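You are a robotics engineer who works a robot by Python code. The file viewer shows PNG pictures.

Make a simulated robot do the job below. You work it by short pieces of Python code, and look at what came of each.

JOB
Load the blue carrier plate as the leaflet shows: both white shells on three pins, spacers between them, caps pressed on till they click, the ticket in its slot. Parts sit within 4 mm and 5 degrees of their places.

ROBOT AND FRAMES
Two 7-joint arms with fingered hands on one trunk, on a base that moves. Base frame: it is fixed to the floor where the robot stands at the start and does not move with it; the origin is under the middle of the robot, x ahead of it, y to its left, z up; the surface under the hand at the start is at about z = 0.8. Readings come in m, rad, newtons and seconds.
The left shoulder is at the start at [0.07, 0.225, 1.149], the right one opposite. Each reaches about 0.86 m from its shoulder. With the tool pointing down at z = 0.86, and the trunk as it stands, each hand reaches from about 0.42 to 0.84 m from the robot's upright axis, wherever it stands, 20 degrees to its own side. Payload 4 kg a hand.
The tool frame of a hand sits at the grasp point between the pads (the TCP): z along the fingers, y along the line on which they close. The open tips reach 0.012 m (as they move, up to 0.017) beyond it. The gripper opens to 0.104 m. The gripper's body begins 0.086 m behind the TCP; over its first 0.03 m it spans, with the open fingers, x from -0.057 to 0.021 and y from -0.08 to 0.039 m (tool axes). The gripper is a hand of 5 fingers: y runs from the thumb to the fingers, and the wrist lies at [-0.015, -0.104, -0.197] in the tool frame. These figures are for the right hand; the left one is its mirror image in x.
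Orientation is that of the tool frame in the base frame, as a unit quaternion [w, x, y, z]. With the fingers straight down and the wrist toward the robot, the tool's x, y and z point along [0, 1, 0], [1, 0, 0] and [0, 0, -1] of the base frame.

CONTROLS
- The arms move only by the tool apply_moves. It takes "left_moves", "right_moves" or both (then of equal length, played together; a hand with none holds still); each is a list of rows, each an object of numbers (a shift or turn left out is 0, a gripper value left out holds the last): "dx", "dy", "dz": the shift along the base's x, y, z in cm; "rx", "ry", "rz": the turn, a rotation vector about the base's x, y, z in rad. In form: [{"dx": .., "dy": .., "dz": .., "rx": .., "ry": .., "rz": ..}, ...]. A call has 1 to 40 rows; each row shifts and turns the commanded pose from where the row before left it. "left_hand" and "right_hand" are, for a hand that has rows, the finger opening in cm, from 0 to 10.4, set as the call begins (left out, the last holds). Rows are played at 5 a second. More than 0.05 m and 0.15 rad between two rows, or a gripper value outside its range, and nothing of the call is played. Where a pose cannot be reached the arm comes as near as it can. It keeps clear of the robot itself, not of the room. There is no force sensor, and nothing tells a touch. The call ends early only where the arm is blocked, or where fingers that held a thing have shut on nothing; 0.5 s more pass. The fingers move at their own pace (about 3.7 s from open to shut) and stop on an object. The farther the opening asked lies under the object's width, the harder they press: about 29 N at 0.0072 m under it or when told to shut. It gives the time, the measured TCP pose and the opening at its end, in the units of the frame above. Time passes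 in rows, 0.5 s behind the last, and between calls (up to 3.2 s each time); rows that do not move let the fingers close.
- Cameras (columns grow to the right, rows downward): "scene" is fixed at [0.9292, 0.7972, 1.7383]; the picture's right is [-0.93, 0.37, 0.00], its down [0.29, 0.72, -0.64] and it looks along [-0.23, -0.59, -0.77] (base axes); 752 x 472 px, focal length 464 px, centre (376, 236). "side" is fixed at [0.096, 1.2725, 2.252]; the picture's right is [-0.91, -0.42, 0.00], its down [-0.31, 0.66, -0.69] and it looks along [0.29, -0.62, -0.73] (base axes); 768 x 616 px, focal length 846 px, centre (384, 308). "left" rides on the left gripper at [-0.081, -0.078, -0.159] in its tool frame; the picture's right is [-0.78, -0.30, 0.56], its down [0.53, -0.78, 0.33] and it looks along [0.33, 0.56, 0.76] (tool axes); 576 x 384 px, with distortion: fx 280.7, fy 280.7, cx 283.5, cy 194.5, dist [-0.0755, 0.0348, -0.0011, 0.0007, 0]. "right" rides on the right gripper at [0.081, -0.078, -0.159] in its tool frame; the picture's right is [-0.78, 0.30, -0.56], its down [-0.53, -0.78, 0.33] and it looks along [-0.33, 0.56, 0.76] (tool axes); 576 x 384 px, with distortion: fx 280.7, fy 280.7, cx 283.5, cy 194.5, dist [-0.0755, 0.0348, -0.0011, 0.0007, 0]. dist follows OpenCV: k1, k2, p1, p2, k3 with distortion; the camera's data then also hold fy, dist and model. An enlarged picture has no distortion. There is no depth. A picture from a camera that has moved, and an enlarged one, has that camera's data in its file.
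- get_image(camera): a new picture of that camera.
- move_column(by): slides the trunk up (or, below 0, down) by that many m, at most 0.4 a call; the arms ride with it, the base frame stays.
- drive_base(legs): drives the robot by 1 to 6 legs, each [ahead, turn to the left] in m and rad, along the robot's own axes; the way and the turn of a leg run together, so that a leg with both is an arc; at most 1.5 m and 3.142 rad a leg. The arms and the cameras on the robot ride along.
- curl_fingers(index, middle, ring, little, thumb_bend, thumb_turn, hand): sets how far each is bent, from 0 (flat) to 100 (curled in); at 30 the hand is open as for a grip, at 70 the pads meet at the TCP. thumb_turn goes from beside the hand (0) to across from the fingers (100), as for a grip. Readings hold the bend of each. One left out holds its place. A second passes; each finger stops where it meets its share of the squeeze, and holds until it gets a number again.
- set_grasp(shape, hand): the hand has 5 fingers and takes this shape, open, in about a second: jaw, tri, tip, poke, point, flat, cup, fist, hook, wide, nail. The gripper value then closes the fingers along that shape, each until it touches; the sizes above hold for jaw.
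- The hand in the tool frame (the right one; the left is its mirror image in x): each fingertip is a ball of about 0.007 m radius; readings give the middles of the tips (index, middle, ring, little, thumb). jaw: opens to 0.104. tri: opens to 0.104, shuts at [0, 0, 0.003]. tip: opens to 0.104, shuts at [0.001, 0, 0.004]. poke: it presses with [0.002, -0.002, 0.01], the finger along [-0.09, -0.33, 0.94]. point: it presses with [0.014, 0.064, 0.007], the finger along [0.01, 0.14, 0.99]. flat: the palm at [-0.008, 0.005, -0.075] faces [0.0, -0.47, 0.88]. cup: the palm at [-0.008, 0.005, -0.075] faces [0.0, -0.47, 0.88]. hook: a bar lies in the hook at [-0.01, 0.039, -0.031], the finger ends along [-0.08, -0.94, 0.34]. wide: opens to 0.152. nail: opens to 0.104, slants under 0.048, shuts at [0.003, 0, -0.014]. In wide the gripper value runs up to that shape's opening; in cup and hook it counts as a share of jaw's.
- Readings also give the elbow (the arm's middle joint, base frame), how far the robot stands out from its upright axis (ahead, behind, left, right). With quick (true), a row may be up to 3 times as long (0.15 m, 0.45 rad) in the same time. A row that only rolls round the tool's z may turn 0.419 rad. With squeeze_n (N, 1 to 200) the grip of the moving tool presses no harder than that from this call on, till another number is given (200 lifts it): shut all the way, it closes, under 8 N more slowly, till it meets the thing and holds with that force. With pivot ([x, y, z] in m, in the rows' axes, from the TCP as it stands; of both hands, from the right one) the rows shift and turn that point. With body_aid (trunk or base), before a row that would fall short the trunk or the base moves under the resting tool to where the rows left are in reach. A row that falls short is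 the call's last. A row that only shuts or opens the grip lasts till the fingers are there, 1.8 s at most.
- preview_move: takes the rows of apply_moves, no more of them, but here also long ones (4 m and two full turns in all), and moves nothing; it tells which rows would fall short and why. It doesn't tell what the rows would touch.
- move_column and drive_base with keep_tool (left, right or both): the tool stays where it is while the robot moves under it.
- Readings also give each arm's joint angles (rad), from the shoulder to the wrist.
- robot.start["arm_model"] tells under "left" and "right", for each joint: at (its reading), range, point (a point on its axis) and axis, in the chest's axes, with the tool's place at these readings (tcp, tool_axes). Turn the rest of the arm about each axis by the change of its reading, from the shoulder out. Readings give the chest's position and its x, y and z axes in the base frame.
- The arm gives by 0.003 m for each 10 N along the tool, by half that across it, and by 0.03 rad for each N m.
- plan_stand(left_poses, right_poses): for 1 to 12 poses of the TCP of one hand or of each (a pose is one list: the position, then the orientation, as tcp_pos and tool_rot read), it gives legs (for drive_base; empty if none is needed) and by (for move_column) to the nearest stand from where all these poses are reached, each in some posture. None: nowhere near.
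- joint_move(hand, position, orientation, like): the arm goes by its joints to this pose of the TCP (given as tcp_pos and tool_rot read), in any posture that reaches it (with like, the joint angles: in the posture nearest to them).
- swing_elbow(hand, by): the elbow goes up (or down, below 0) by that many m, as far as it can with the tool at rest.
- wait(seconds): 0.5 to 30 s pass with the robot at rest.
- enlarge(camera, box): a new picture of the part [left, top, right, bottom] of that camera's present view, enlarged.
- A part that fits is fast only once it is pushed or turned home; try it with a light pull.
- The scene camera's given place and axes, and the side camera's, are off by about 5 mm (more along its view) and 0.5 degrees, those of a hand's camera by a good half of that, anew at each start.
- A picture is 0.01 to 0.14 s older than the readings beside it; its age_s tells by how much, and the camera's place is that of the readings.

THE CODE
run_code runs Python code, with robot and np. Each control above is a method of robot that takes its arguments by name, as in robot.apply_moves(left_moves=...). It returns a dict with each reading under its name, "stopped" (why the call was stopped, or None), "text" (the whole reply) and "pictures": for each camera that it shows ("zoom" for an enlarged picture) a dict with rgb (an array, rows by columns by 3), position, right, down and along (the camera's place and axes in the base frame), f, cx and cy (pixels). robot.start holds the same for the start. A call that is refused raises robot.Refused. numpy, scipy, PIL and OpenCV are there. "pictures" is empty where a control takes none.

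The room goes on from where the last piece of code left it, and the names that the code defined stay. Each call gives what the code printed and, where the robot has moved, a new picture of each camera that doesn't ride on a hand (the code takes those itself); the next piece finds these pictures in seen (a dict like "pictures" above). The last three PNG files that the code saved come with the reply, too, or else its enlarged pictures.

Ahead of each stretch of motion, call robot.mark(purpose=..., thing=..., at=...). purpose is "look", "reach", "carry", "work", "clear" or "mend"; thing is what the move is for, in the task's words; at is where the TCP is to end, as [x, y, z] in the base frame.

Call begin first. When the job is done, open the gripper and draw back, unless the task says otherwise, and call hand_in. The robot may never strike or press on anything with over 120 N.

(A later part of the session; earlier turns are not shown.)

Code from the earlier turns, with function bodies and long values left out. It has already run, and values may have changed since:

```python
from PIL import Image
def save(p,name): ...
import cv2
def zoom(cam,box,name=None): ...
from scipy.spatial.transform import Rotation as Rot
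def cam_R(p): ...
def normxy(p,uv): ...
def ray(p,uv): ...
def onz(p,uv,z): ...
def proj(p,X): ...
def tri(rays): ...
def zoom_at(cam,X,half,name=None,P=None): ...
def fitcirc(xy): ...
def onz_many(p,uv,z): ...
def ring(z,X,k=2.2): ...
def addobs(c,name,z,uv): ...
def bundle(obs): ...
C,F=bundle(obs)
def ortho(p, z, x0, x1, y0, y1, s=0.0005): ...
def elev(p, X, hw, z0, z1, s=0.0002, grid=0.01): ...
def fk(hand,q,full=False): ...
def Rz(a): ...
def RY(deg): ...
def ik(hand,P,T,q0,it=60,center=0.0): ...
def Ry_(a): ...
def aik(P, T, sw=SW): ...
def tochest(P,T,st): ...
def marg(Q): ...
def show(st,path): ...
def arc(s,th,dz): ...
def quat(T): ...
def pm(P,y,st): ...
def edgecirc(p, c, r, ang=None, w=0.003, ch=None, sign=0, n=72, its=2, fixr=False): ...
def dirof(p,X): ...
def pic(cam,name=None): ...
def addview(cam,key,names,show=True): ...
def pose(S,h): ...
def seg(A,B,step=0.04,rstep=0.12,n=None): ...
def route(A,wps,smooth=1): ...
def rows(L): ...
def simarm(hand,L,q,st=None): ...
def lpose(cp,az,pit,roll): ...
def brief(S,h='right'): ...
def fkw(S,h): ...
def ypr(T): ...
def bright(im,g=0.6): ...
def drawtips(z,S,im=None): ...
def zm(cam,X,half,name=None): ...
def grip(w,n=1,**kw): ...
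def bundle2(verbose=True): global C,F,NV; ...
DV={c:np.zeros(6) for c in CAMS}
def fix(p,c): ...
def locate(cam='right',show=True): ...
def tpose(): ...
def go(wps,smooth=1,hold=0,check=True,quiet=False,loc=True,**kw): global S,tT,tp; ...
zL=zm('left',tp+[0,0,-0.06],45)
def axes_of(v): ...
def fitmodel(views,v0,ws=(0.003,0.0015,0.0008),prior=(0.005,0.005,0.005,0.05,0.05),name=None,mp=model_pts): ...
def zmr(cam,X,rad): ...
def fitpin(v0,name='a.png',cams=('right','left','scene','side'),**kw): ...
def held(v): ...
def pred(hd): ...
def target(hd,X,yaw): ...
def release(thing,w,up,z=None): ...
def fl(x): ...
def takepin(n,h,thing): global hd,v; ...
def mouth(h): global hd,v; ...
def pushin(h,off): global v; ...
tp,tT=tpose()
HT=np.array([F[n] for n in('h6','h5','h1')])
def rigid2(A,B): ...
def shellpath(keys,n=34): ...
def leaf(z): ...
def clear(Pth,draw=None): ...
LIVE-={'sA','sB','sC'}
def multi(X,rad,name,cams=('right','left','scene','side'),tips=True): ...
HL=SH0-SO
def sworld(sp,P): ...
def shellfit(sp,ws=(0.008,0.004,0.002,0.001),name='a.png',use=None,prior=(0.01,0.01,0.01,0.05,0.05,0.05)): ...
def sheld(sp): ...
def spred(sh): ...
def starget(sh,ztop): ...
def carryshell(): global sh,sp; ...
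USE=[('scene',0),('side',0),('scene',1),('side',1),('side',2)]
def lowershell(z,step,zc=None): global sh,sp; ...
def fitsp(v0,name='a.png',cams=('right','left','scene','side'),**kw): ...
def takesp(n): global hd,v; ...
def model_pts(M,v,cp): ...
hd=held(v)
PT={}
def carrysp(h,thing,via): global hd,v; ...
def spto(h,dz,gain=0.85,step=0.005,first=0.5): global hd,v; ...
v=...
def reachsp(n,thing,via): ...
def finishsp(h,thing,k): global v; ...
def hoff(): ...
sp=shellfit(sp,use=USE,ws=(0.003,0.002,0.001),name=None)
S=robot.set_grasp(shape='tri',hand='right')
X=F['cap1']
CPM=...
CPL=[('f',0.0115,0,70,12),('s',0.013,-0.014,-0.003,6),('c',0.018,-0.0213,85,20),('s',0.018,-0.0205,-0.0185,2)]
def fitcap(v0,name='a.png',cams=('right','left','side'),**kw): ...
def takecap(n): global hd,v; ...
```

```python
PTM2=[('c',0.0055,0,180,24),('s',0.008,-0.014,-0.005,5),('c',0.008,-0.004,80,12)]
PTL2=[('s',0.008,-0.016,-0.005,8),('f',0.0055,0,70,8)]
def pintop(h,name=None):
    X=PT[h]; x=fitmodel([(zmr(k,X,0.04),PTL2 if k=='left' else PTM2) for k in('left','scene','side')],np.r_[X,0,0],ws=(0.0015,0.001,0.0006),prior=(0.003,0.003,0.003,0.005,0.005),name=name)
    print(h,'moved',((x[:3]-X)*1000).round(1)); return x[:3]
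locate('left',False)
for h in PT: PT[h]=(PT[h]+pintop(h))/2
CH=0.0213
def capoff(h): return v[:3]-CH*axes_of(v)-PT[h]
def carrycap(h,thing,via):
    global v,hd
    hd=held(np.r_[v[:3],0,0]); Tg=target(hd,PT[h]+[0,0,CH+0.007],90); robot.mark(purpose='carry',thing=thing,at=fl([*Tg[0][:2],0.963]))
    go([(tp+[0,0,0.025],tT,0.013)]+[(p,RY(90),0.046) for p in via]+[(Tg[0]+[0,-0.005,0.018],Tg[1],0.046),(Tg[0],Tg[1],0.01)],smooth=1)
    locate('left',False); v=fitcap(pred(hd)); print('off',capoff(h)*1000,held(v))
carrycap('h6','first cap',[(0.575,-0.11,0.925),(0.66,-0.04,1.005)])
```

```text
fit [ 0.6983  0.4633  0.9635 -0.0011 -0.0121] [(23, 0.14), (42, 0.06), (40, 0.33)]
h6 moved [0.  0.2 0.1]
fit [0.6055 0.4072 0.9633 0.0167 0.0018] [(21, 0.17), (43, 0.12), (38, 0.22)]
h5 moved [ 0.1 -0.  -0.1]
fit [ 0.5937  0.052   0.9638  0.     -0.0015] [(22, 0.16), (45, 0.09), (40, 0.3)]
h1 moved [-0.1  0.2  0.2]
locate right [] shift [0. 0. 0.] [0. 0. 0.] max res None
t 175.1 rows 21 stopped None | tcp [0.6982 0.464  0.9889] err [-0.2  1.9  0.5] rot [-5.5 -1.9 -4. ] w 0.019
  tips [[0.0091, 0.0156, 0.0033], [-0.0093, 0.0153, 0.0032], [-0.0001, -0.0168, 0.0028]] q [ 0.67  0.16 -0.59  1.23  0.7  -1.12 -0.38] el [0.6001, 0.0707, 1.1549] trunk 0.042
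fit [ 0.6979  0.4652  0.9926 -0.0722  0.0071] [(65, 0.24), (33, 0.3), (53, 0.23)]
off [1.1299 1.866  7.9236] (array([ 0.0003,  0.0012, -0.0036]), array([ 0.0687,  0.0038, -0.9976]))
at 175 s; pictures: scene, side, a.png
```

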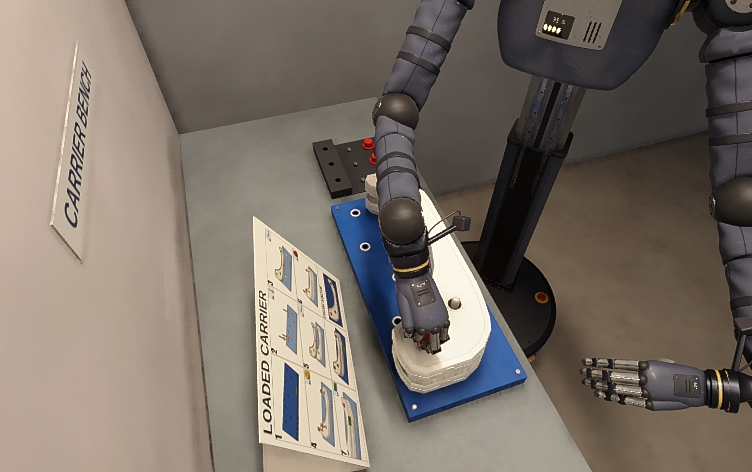

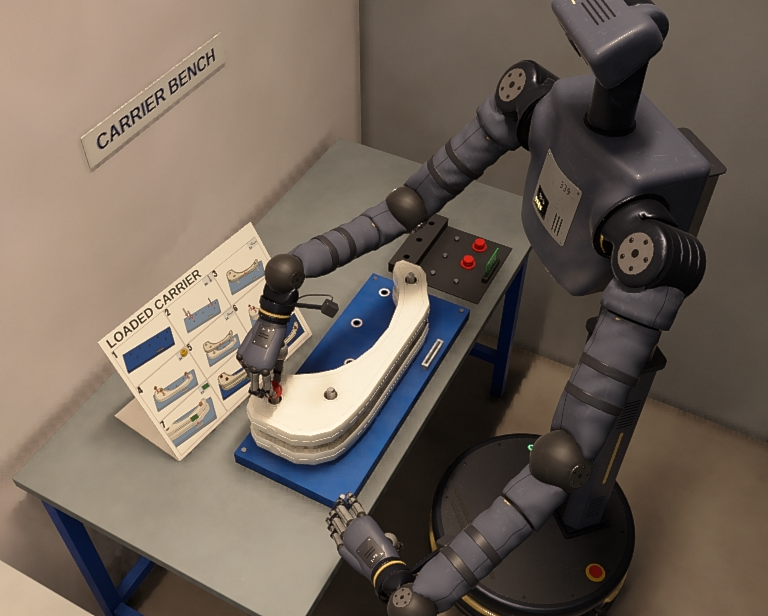

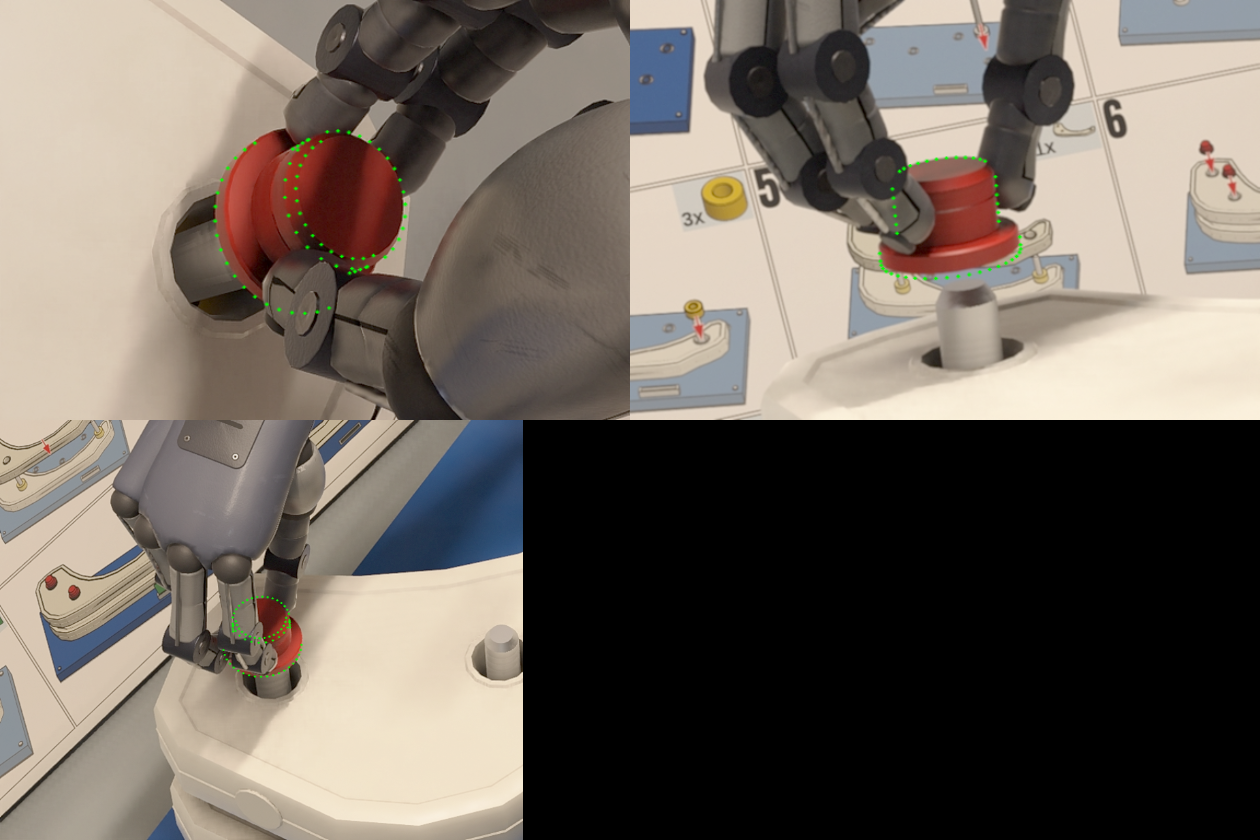

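```python
def redify(z):
    a=z['rgb'].astype(float); r=(a[...,0]-a[...,1])/(a[...,0]+a[...,1]+12); m=np.clip((r-0.1)/0.35,0,1)
    q=dict(z); q['rgb']=np.stack([255*m**(1/0.6),0.06*a[...,0]*m+30,30+0*m],-1).astype(np.uint8); return q
def fitcap(v0,name='a.png',cams=('right','left','side'),**kw):
    c=np.array(v0[:3])-[0,0,0.011]
    return fitmodel([(redify(zmr(k,c,0.04)),CPL if k=='left' else CPM) for k in cams],v0,name=name,**kw)
Image.fromarray(elev(zmr('left',v[:3]-[0,0,0.02],0.04),PT['h6'],0.025,0.94,1.0,0.00007,0.005)).save('b.png')
# resting cap, earlier side zoom and present one
for ch in(0.0213,0.0205,0.02):
    CPM=[('f',0.013,-0.0015,80,16),('s',0.013,-0.007,-0.003,3),('c',0.018,-ch,85,20),('c',0.0115,0,85,16)]
    CPL=[('f',0.0115,0,70,12),('s',0.013,-0.013,-0.003,6),('c',0.018,-ch,85,20),('s',0.018,-ch+0.0005,-0.018,2)]
    print(ch); fitcap(np.r_[F['cap1'],0,0],cams=('side',),name=None,prior=(0.001,0.001,0.0002,0.05,0.05)); fitcap(v); fitcap(v,cams=('right',),name=None); fitcap(v,cams=('left','side'),name=None)
```

```text
0.0213
fit [ 0.5394 -0.187   0.8273 -0.0103  0.0201] [(42, 0.08)]
fit [ 0.6978  0.465   0.9932 -0.0124 -0.0198] [(40, 0.29), (37, 0.1), (25, 0.42)]
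fit [ 0.699   0.4661  0.9905 -0.0433 -0.005 ] [(44, 0.25)]
fit [ 0.6985  0.4658  0.9931 -0.0047 -0.0081] [(35, 0.2), (29, 0.16)]
0.0205
fit [ 0.5392 -0.1859  0.8273 -0.0285  0.0992] [(41, 0.11)]
fit [ 0.6979  0.465   0.9927 -0.0399  0.0023] [(43, 0.25), (38, 0.09), (27, 0.54)]
fit [ 0.6974  0.4648  0.9923 -0.0905 -0.0044] [(44, 0.22)]
fit [ 0.6975  0.466   0.993  -0.0345  0.0039] [(39, 0.17), (31, 0.22)]
0.02
fit [ 0.5391 -0.1854  0.8273 -0.0198  0.138 ] [(40, 0.2)]
fit [ 0.6977  0.4652  0.9925 -0.056   0.0134] [(43, 0.21), (40, 0.14), (24, 0.48)]
fit [ 0.6972  0.4646  0.9925 -0.0946 -0.0048] [(44, 0.19)]
fit [ 0.6974  0.4661  0.9927 -0.0586  0.0073] [(38, 0.13), (31, 0.22)]
at 175 s; pictures: b.png, a.png
```

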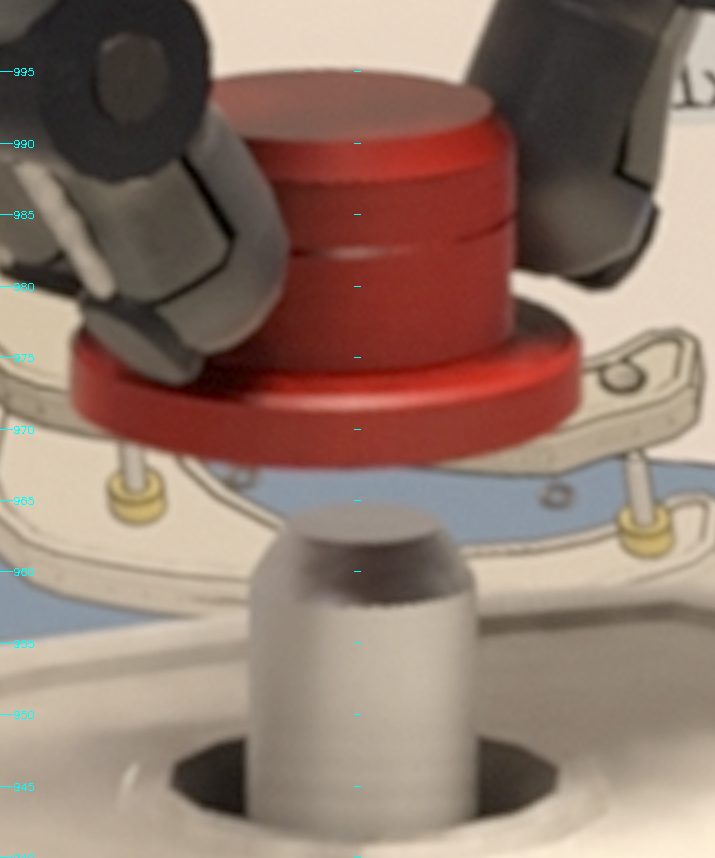

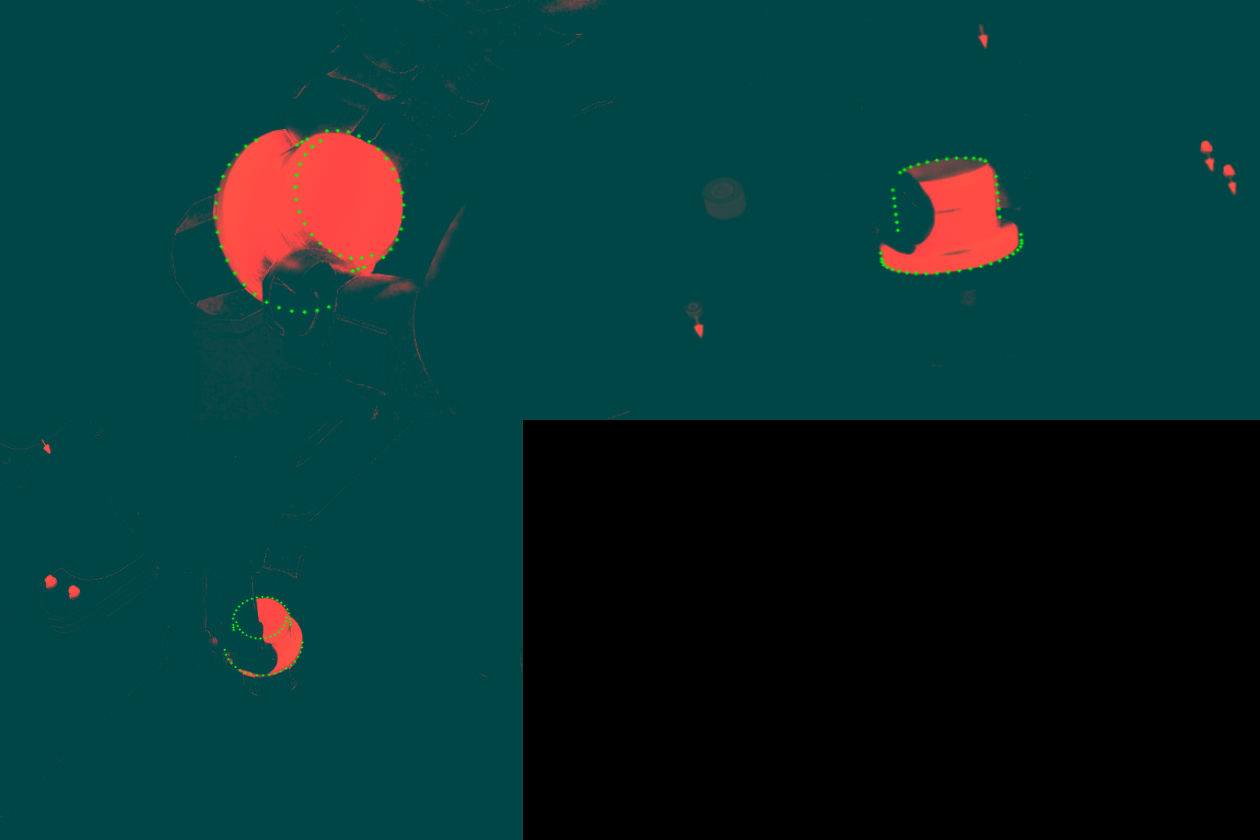

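```python
CH=0.021
CPM=[('f',0.0115,0,45,10),('f',0.013,-0.0025,88,2),('s',0.013,-0.007,-0.003,3),('c',0.018,-CH,85,20),('c',0.0115,0,85,16)]
CPR=[m for m in CPM if m[:2]!=('c',0.0115)]
CPL=[('f',0.0115,0,70,12),('s',0.013,-0.013,-0.003,6),('c',0.018,-CH,85,20),('s',0.018,-CH+0.0005,-0.017,2)]
def fitcap(v0,name='a.png',cams=('right','left','side'),**kw):
    c=np.array(v0[:3])-[0,0,0.011]; zs=[zmr(k,c,0.04) for k in cams]
    Ms=[CPL if k=='left' else CPM if k=='right' else CPR for k in cams]
    x=fitmodel([(z if k=='right' else redify(z),M) for k,z,M in zip(cams,zs,Ms)],v0,name=None,**kw)
    if name:
        out=[]
        for z,M in zip(zs,Ms):
            im=bright(z['rgb'])
            for p in proj(z,model_pts(M,x,z['position'])[0]): cv2.circle(im,(int(round(p[0]*8)),int(round(p[1]*8))),6,(0,255,0),-1,cv2.LINE_AA,3)
            u=proj(z,c).astype(int); r=int(min(0.04*z['f']/((c-z['position'])@z['along']),im.shape[0]/2))
            out.append(cv2.resize(cv2.getRectSubPix(im,(2*r,2*r),(float(u[0]),float(u[1]))),(440,440)))
        Image.fromarray(np.hstack(out)).save(name)
    return x
vr=fitcap(v,cams=('right',),name=None); va=fitcap(v,name=None); v=fitcap(np.r_[va[:3],(va[3:]+vr[3:])/2],cams=('left','side'),prior=(0.002,0.002,0.002,0.005,0.005)); print(capoff('h6')*1000)
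def capto(h,dz,gain=0.85,step=0.004):
    global v,hd
    hd=held(v); Tg=target(hd,PT[h]+[0,0,CH+dz],ypr(tT)[0]); P=Tg[0].copy(); P[:2]=tp[:2]+gain*(P[:2]-tp[:2])
    P1=P.copy(); P1[2]=max((tp[2]+P[2])/2,tp[2]-0.004)
    go([(P1,Tg[1]),(P,Tg[1],step)],smooth=0,quiet=True); return seecap(h)
def seecap(h,v0=None):
    global v
    locate('left',False); va=fitcap(pred(hd) if v0 is None else v0); v=fitcap(va,cams=('left','side'),prior=(0.002,0.002,0.002,0.005,0.005),ws=(0.0015,0.001),name=None); print('off',capoff(h)*1000,held(v)); return capoff(h)
off=capto('h6',0.0)
```

```text
fit [ 0.6946  0.4623  0.9966 -0.1845 -0.0986] [(44, 0.12)]
fit [ 0.698   0.4652  0.993  -0.0175 -0.0022] [(48, 0.09), (38, 0.12), (30, 0.34)]
fit [ 0.6974  0.4654  0.9931 -0.0163 -0.0124] [(40, 0.13), (28, 0.13)]
[-0.4983  2.4065  8.6971]
t 176.2 rows 3 stopped None | tcp [0.6995 0.4602 0.9805] err [ 0.6 -1.9  0.3] rot [-1.  -3.  -1.4] w 0.0182
fit [ 0.6998  0.4613  0.9837 -0.024  -0.0005] [(44, 0.08), (36, 0.17), (20, 0.26)]
fit [ 0.6982  0.4624  0.9842 -0.0103 -0.0013] [(39, 0.28), (27, 0.13)]
off [ 0.0853 -0.7647 -0.2226] (array([ 0.0014,  0.0021, -0.0037]), array([ 0.0202, -0.0178, -0.9996]))
at 176 s; pictures: scene, side, a.png
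```

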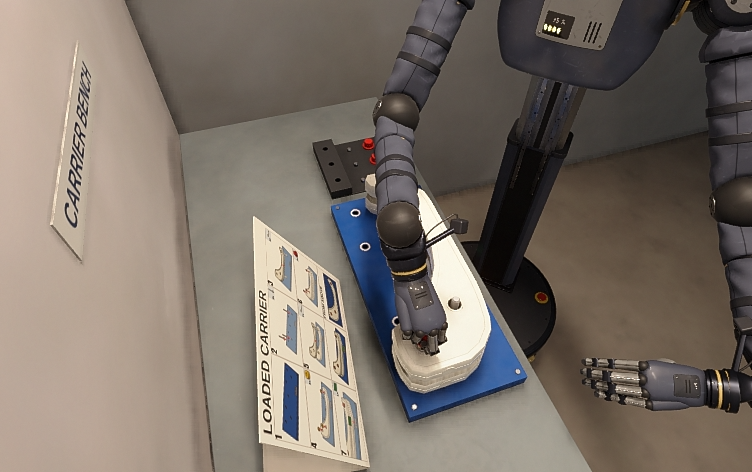

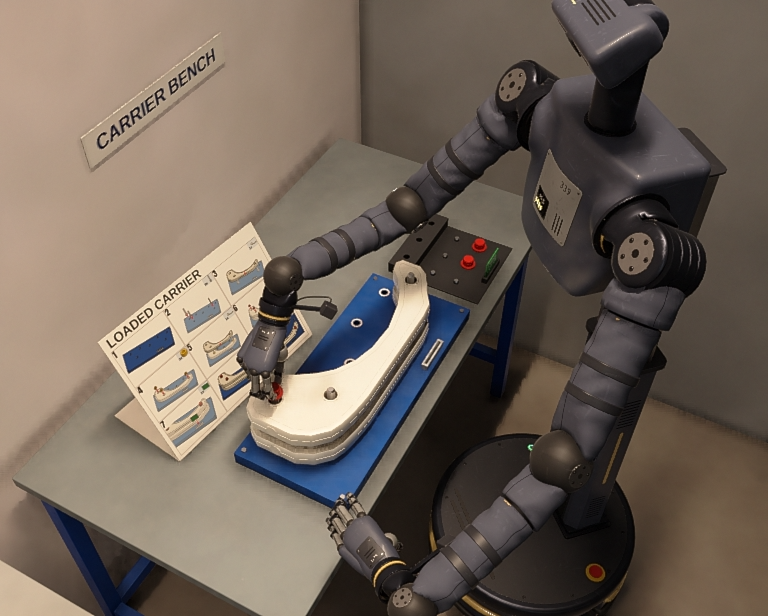

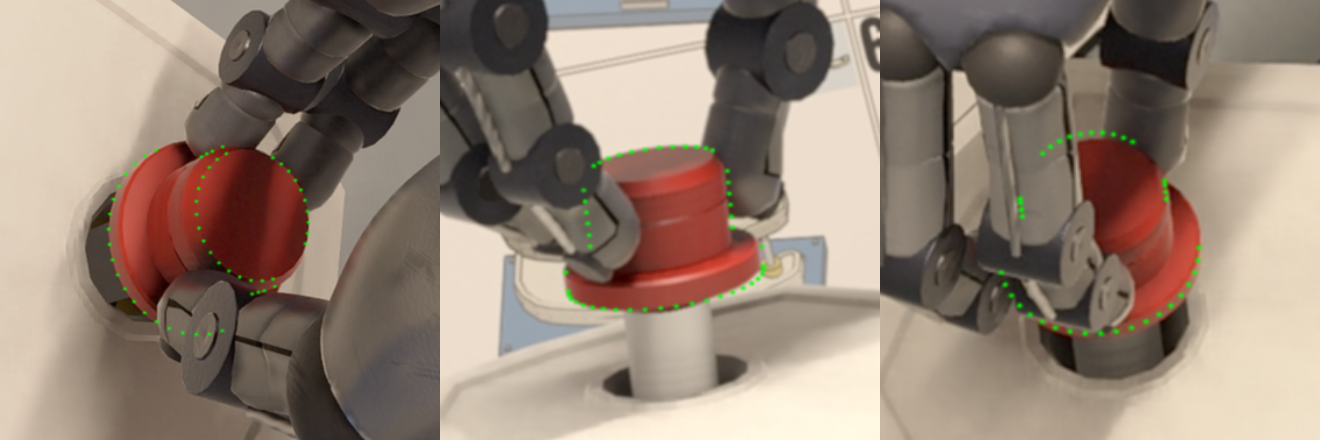

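```python
robot.mark(purpose='work',thing='first cap',at=fl(tp-[0,0,0.018])); LIVE.discard('pin3')
def capelev(h,name='b.png'):
    im=elev(zmr('left',PT[h],0.04),PT[h],0.025,0.935,0.99,0.0001,0.005)
    if name: Image.fromarray(im).save(name)
    return im
hd=held(v); z0=tp[2]
go([(tp+[-0.0002,0.0007,-0.003],tT),(tp+[-0.0003,0.0008,-0.0165],tT,0.0045)],smooth=0)
off=seecap('h6',pred(hd)+[0,0,0.001,0,0]); capelev('h6')
```

```text
locate right [] shift [0. 0. 0.] [0. 0. 0.] max res None
t 177.5 rows 5 stopped None | tcp [0.6978 0.4615 0.9659] err [-1.4  0.5  1.8] rot [1.6 0.9 1.7] w 0.0182
  tips [[0.0086, 0.015, 0.0031], [-0.0097, 0.0146, 0.0029], [-0.0001, -0.0168, 0.0028]] q [ 0.66  0.15 -0.6   1.16  0.71 -1.08 -0.41] el [0.5957, 0.0738, 1.155] trunk 0.042
fit [ 0.6981  0.4621  0.9703  0.0015 -0.0175] [(41, 0.07), (35, 0.17), (24, 0.34)]
fit [ 0.6978  0.4625  0.9705 -0.0007 -0.018 ] [(41, 0.27), (27, 0.26)]
off [ -0.4962  -0.3788 -13.9134] (array([ 0.0001,  0.0009, -0.0046]), array([ 0.0116, -0.0329, -0.9994]))
at 178 s; pictures: scene, side, a.png, b.png
```

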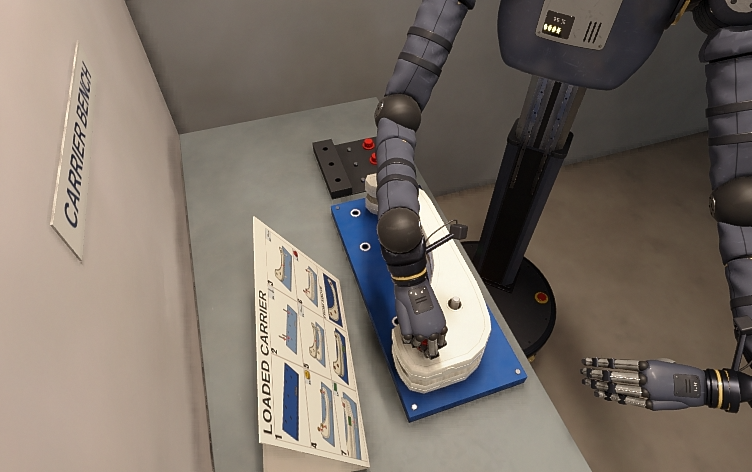

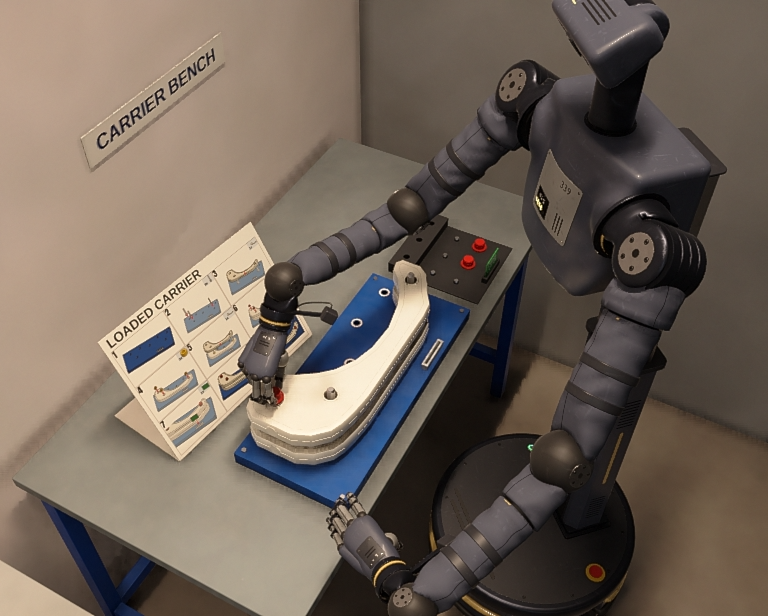

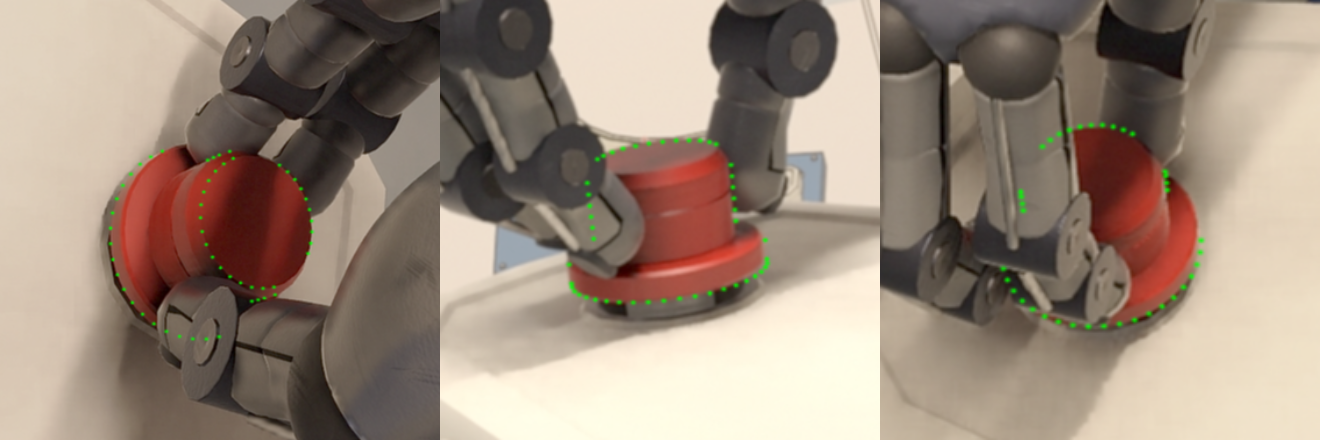

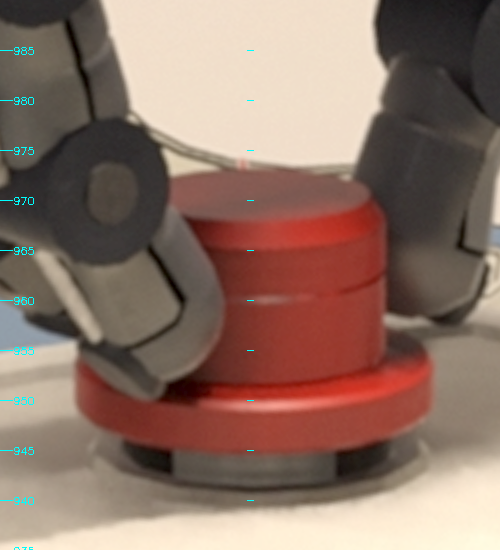

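```python
go([(tp+[0.0003,0.0003,-0.006],tT,0.002)],smooth=0,squeeze_n=26,right_hand=0)
off=seecap('h6',v-[0,0,0.002,0,0]); capelev('h6')
```

```text
locate right [] shift [0. 0. 0.] [0. 0. 0.] max res None
t 178.6 rows 4 stopped None | tcp [0.6972 0.4631 0.9651] err [-1.   1.3  5.3] rot [ 7.7 -2.1  0.2] w 0.0161
  tips [[0.0081, 0.0149, 0.0046], [-0.0102, 0.0132, 0.0032], [-0.0001, -0.0168, 0.0028]] q [ 0.66  0.15 -0.6   1.15  0.71 -1.06 -0.42] el [0.5927, 0.0753, 1.1559] trunk 0.042
fit [ 0.6981  0.4637  0.9703  0.0623 -0.0252] [(47, 0.14), (30, 0.37), (23, 0.27)]
fit [ 0.6986  0.4642  0.9703  0.0619 -0.0266] [(32, 0.18), (26, 0.25)]
off [ -0.9627   1.5446 -14.0454] (array([-0.0014,  0.0011, -0.0052]), array([-0.0531, -0.0334, -0.998 ]))
at 179 s; pictures: scene, side, a.png, b.png
```

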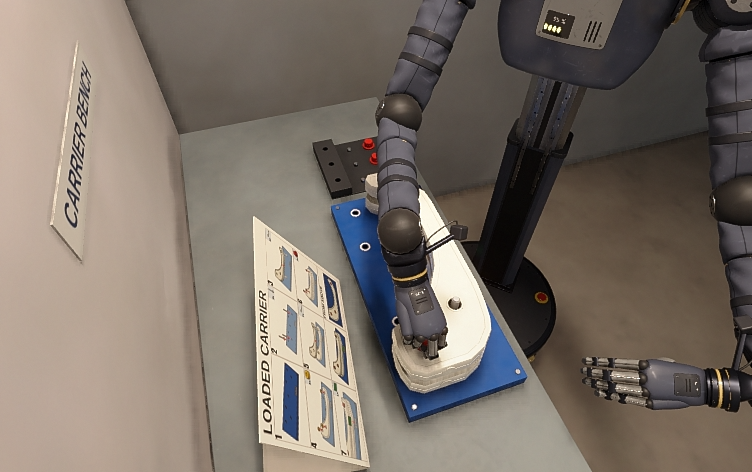

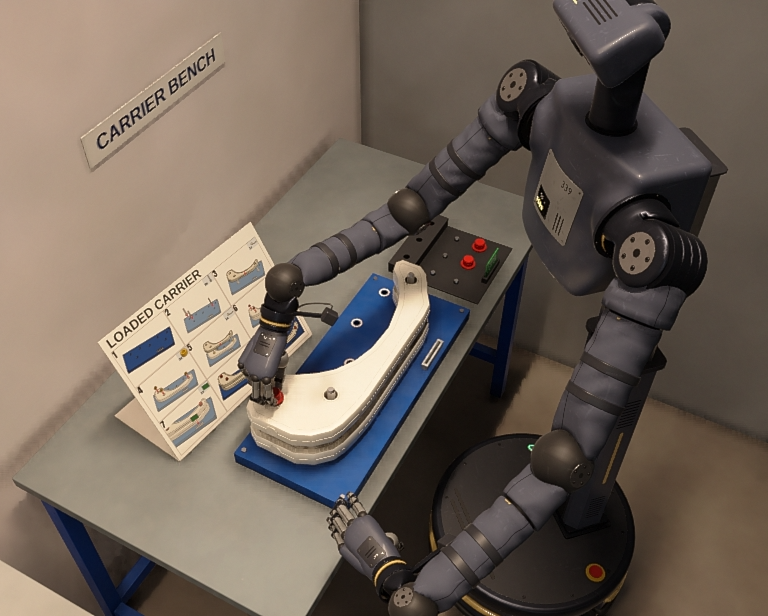

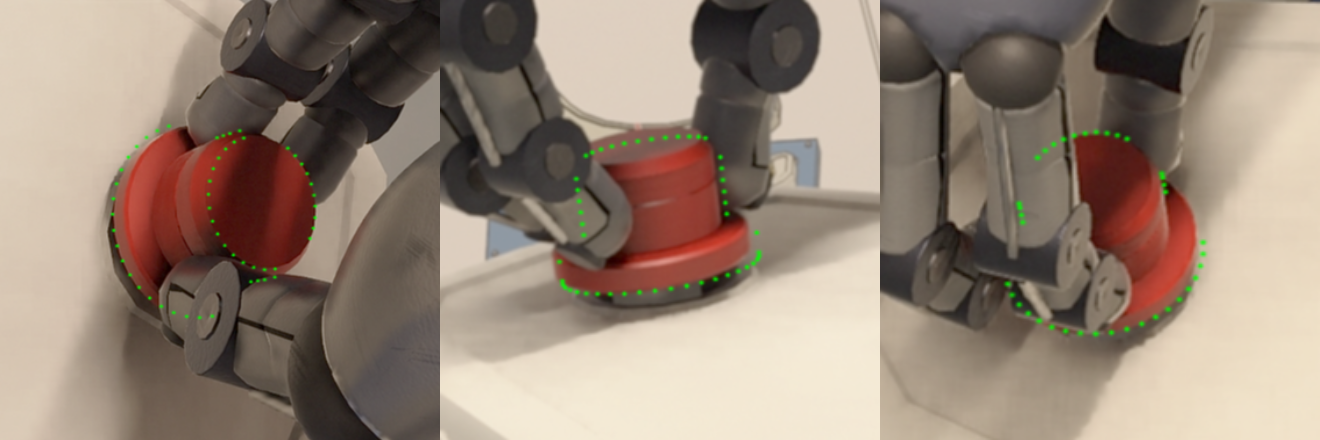

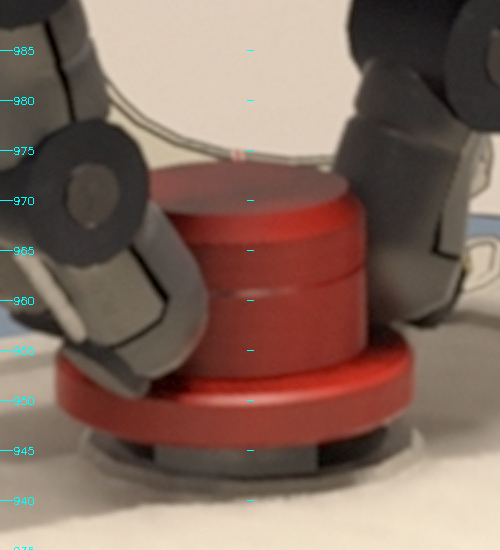

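```python
_locate=locate
def locate(cam='right',show=True):
    if cam=='right': return _locate(cam,show)
    DV['left']=np.zeros(6); p=pic('left'); R0=cam_R(p)
    DV['left']=np.r_[R0.T@(zL['position']-p['position']),Rot.from_matrix(R0.T@cam_R(zL)).as_rotvec()]
e0=capelev('h6',None)
go([(tp+[0.0003,-0.0005,0.0105],tT,0.0035)],smooth=0)
off=seecap('h6',np.r_[PT['h6'][:2],0.972,0,0]); Image.fromarray(np.hstack([e0,capelev('h6',None),capelev('h5',None)])).save('b.png')
```

```text
locate right [] shift [0. 0. 0.] [0. 0. 0.] max res None
t 180.4 rows 4 stopped None | tcp [0.699  0.4618 0.9667] err [ 1.5 -0.8 -9. ] rot [-8.7  2.9 -3.2] w 0.0154
  tips [[0.0101, 0.015, 0.0045], [-0.0079, 0.015, 0.0035], [-0.0001, -0.0168, 0.0028]] q [ 0.66  0.16 -0.6   1.16  0.71 -1.08 -0.41] el [0.5955, 0.0735, 1.1534] trunk 0.042
fit [ 0.6984  0.462   0.9709 -0.0046 -0.0064] [(48, 0.14), (40, 0.25), (20, 0.47)]
fit [ 0.6971  0.4629  0.9713 -0.0043 -0.0084] [(40, 0.36), (25, 0.1)]
off [ -1.132   -0.1441 -13.0707] (array([ 0.002 ,  0.001 , -0.0047]), array([ 0.0158, -0.0242, -0.9996]))
at 181 s; pictures: scene, side, a.png, b.png
```

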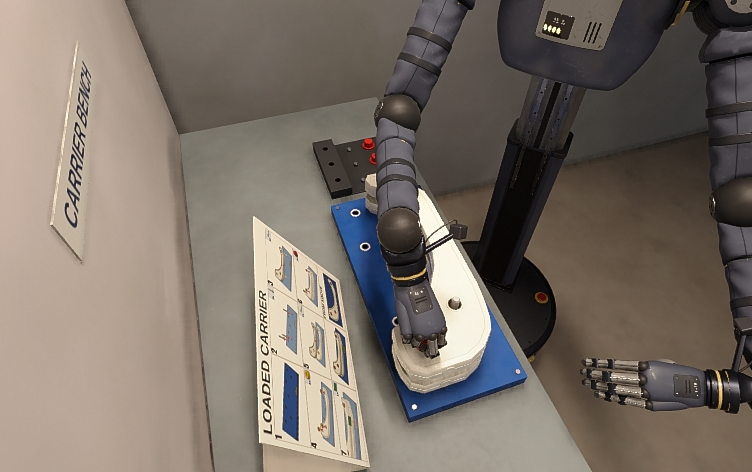

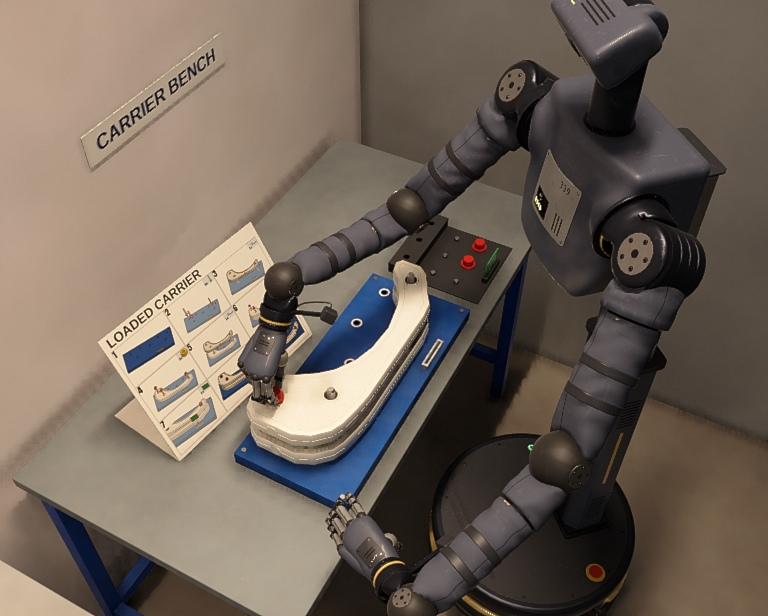

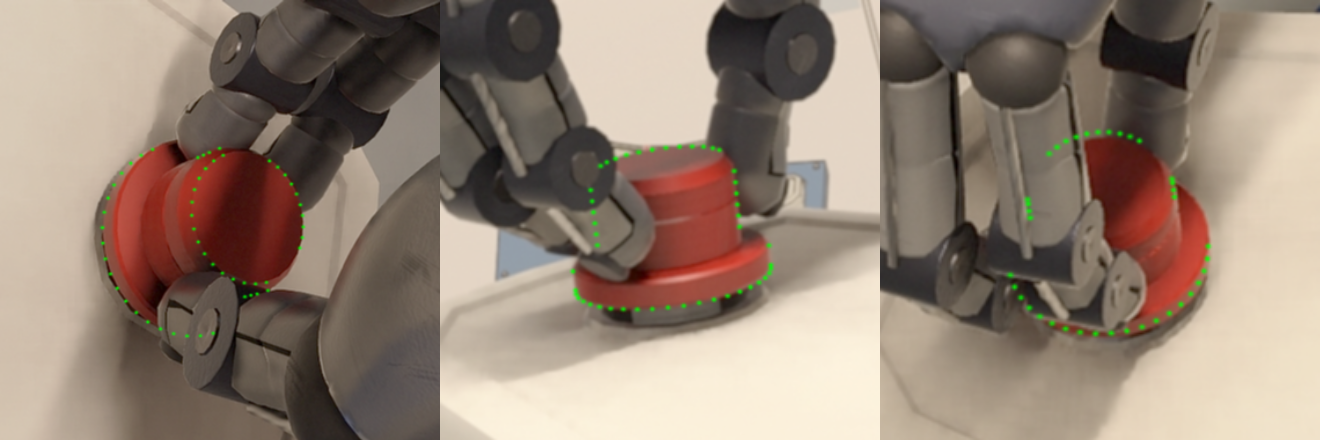

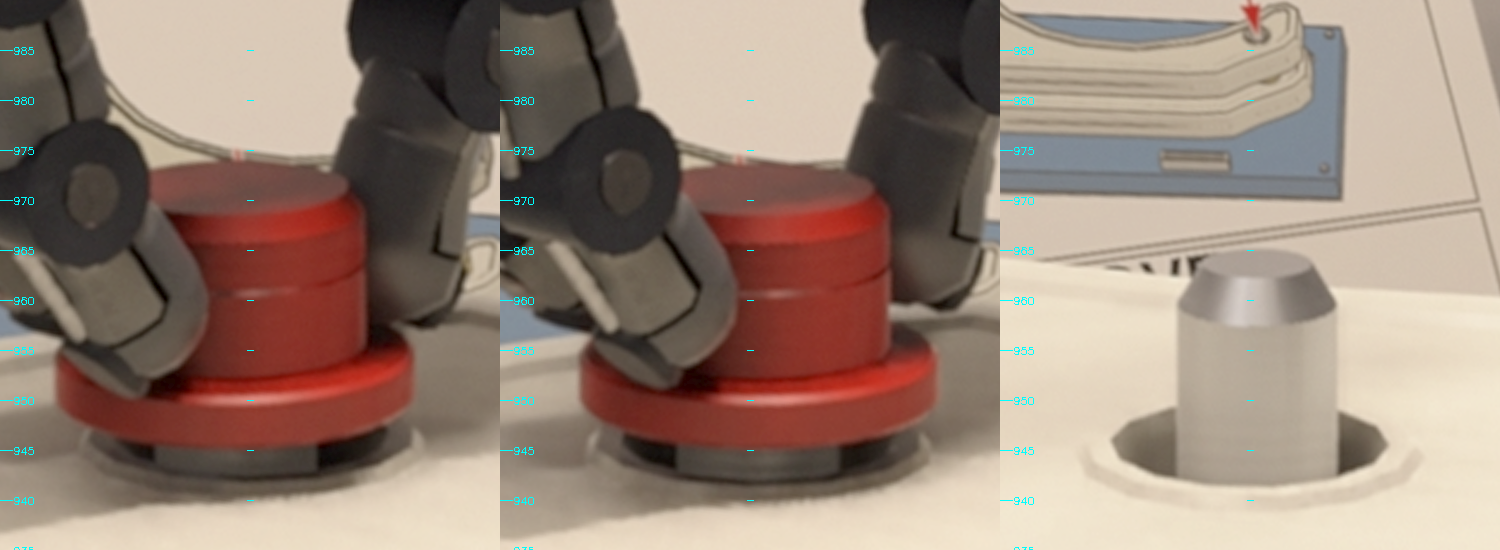

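```python
e1=capelev('h6',None); zb0=zmr('left',np.r_[PT['h6'][:2],0.9],0.08)
go([(tp+[0,0,0.0045],tT,0.0025)],smooth=0)
off=seecap('h6',np.r_[PT['h6'][:2],0.973,0,0]); Image.fromarray(np.hstack([e1,capelev('h6',None),capelev('h5',None)])).save('b.png')
Image.fromarray(np.hstack([bright(zb0['rgb']),bright(zmr('left',np.r_[PT['h6'][:2],0.9],0.08)['rgb'])])).save('c.png')
```

```text
locate right [] shift [0. 0. 0.] [0. 0. 0.] max res None
t 181.2 rows 2 stopped None | tcp [0.6975 0.4614 0.9704] err [-1.5 -0.4 -0.8] rot [ 0.5 -0.   1.5] w 0.0153
  tips [[0.0101, 0.015, 0.0045], [-0.0079, 0.015, 0.0035], [-0.001, -0.0172, 0.0033]] q [ 0.66  0.16 -0.6   1.18  0.71 -1.09 -0.4 ] el [0.5961, 0.0738, 1.155] trunk 0.042
fit [ 0.6971  0.4618  0.9744 -0.0137 -0.0119] [(47, 0.11), (35, 0.18), (14, 0.3)]
fit [ 0.6961  0.4634  0.975  -0.012  -0.0263] [(40, 0.29), (28, 0.16)]
off [-1.9812  0.7378 -9.4091] (array([ 0.0015,  0.0019, -0.0046]), array([ 0.0234, -0.0417, -0.9989]))
at 181 s; pictures: scene, side, a.png, b.png, c.png
```

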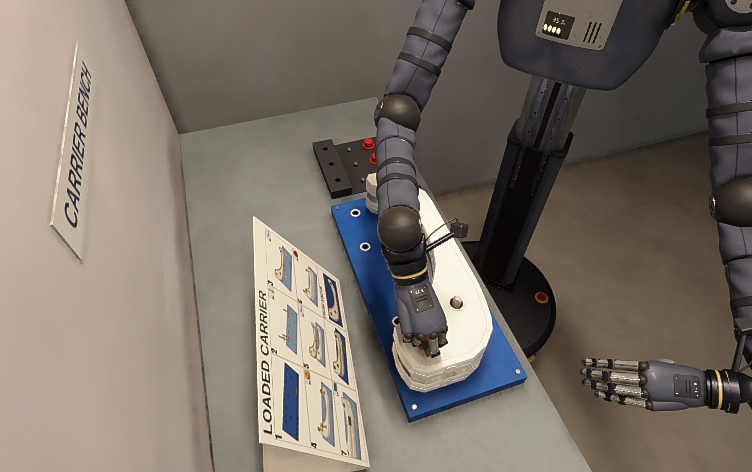

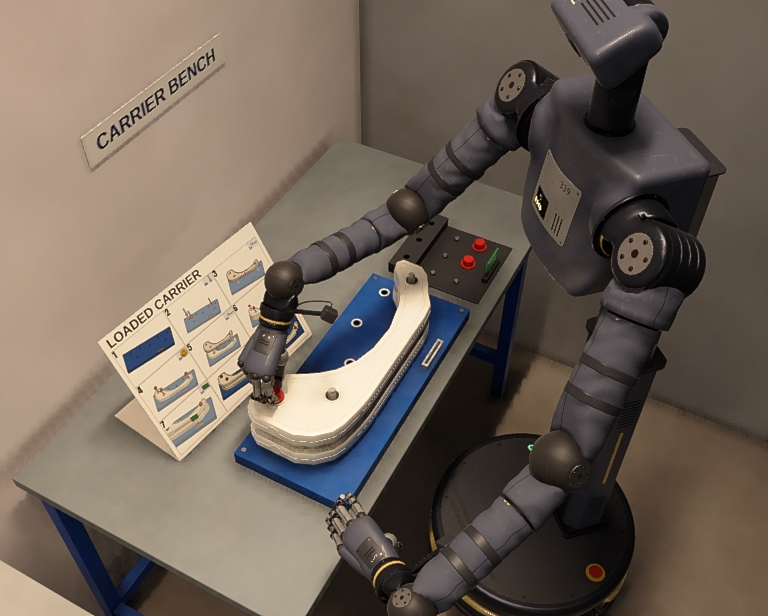

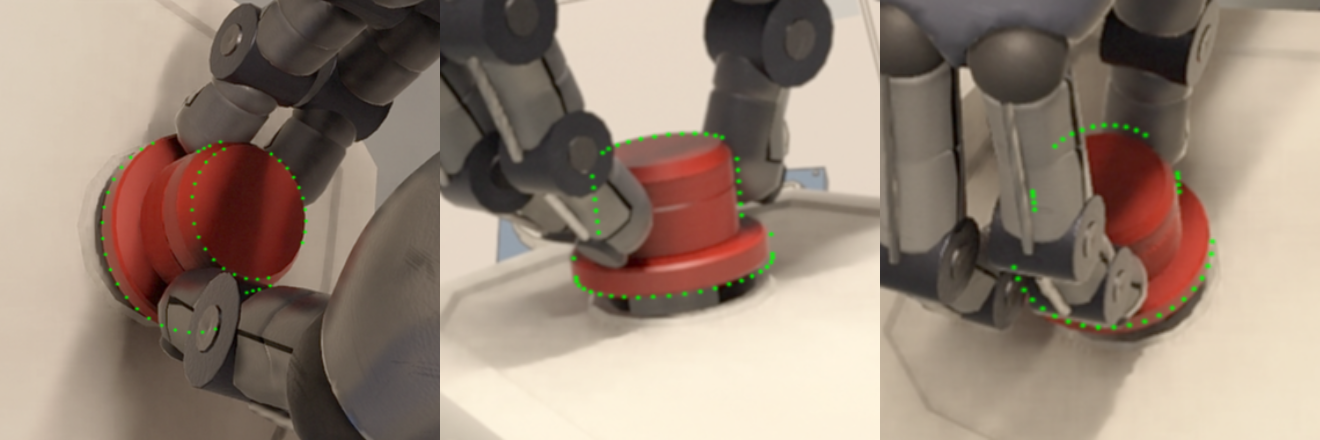

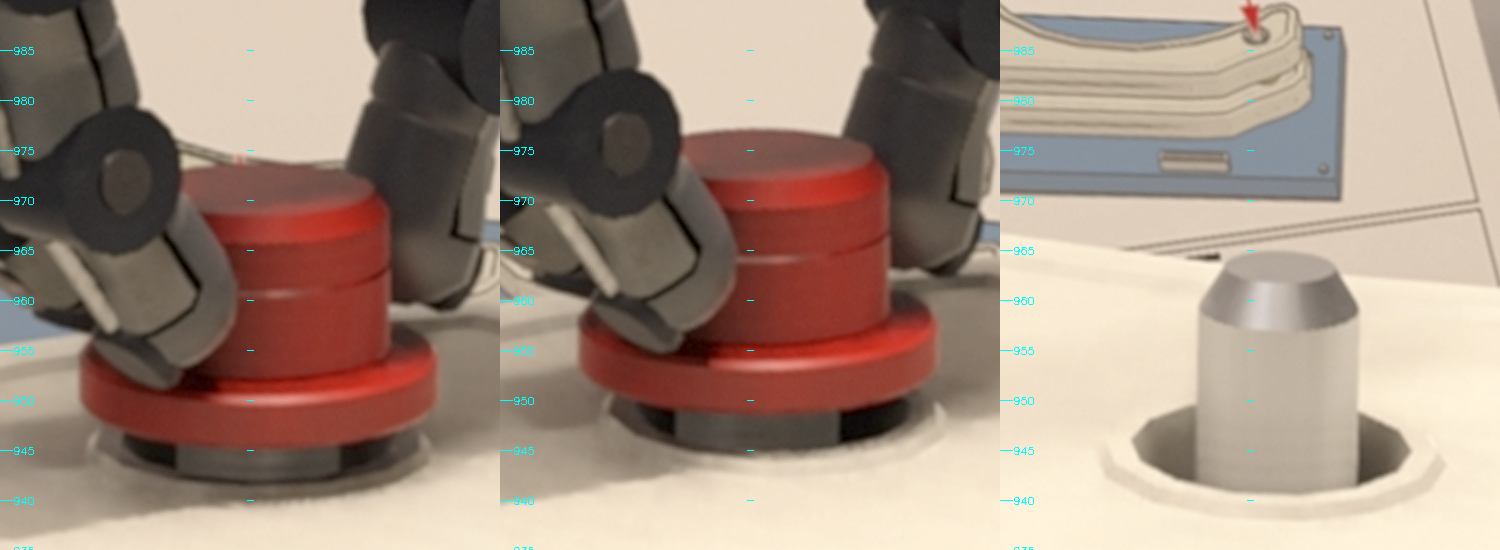

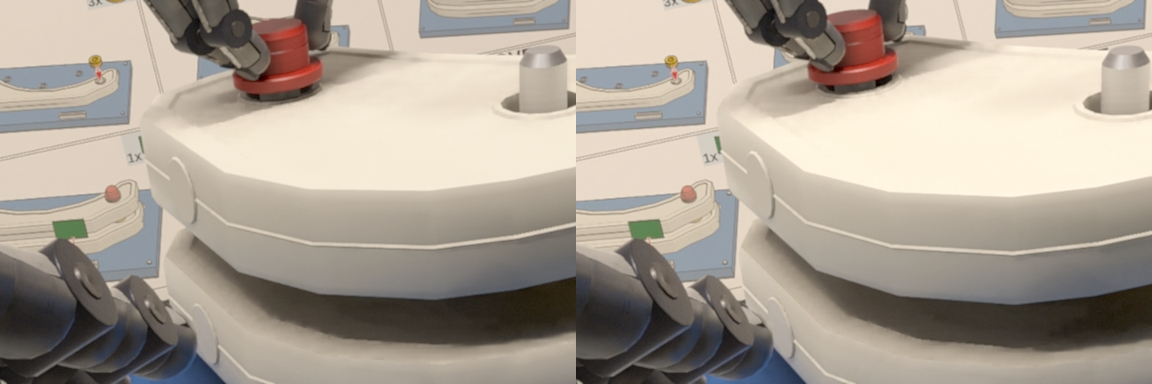

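```python
pl=pic('left'); Image.fromarray(cv2.resize(pl['rgb'],None,fx=2,fy=2)).save('a.png')
Image.fromarray(cv2.resize(pic('right')['rgb'],None,fx=2,fy=2)).save('b.png')
zoom('side',[180,390,230,430],'c.png')
```

```text
at 181 s; pictures: a.png, b.png, c.png
```

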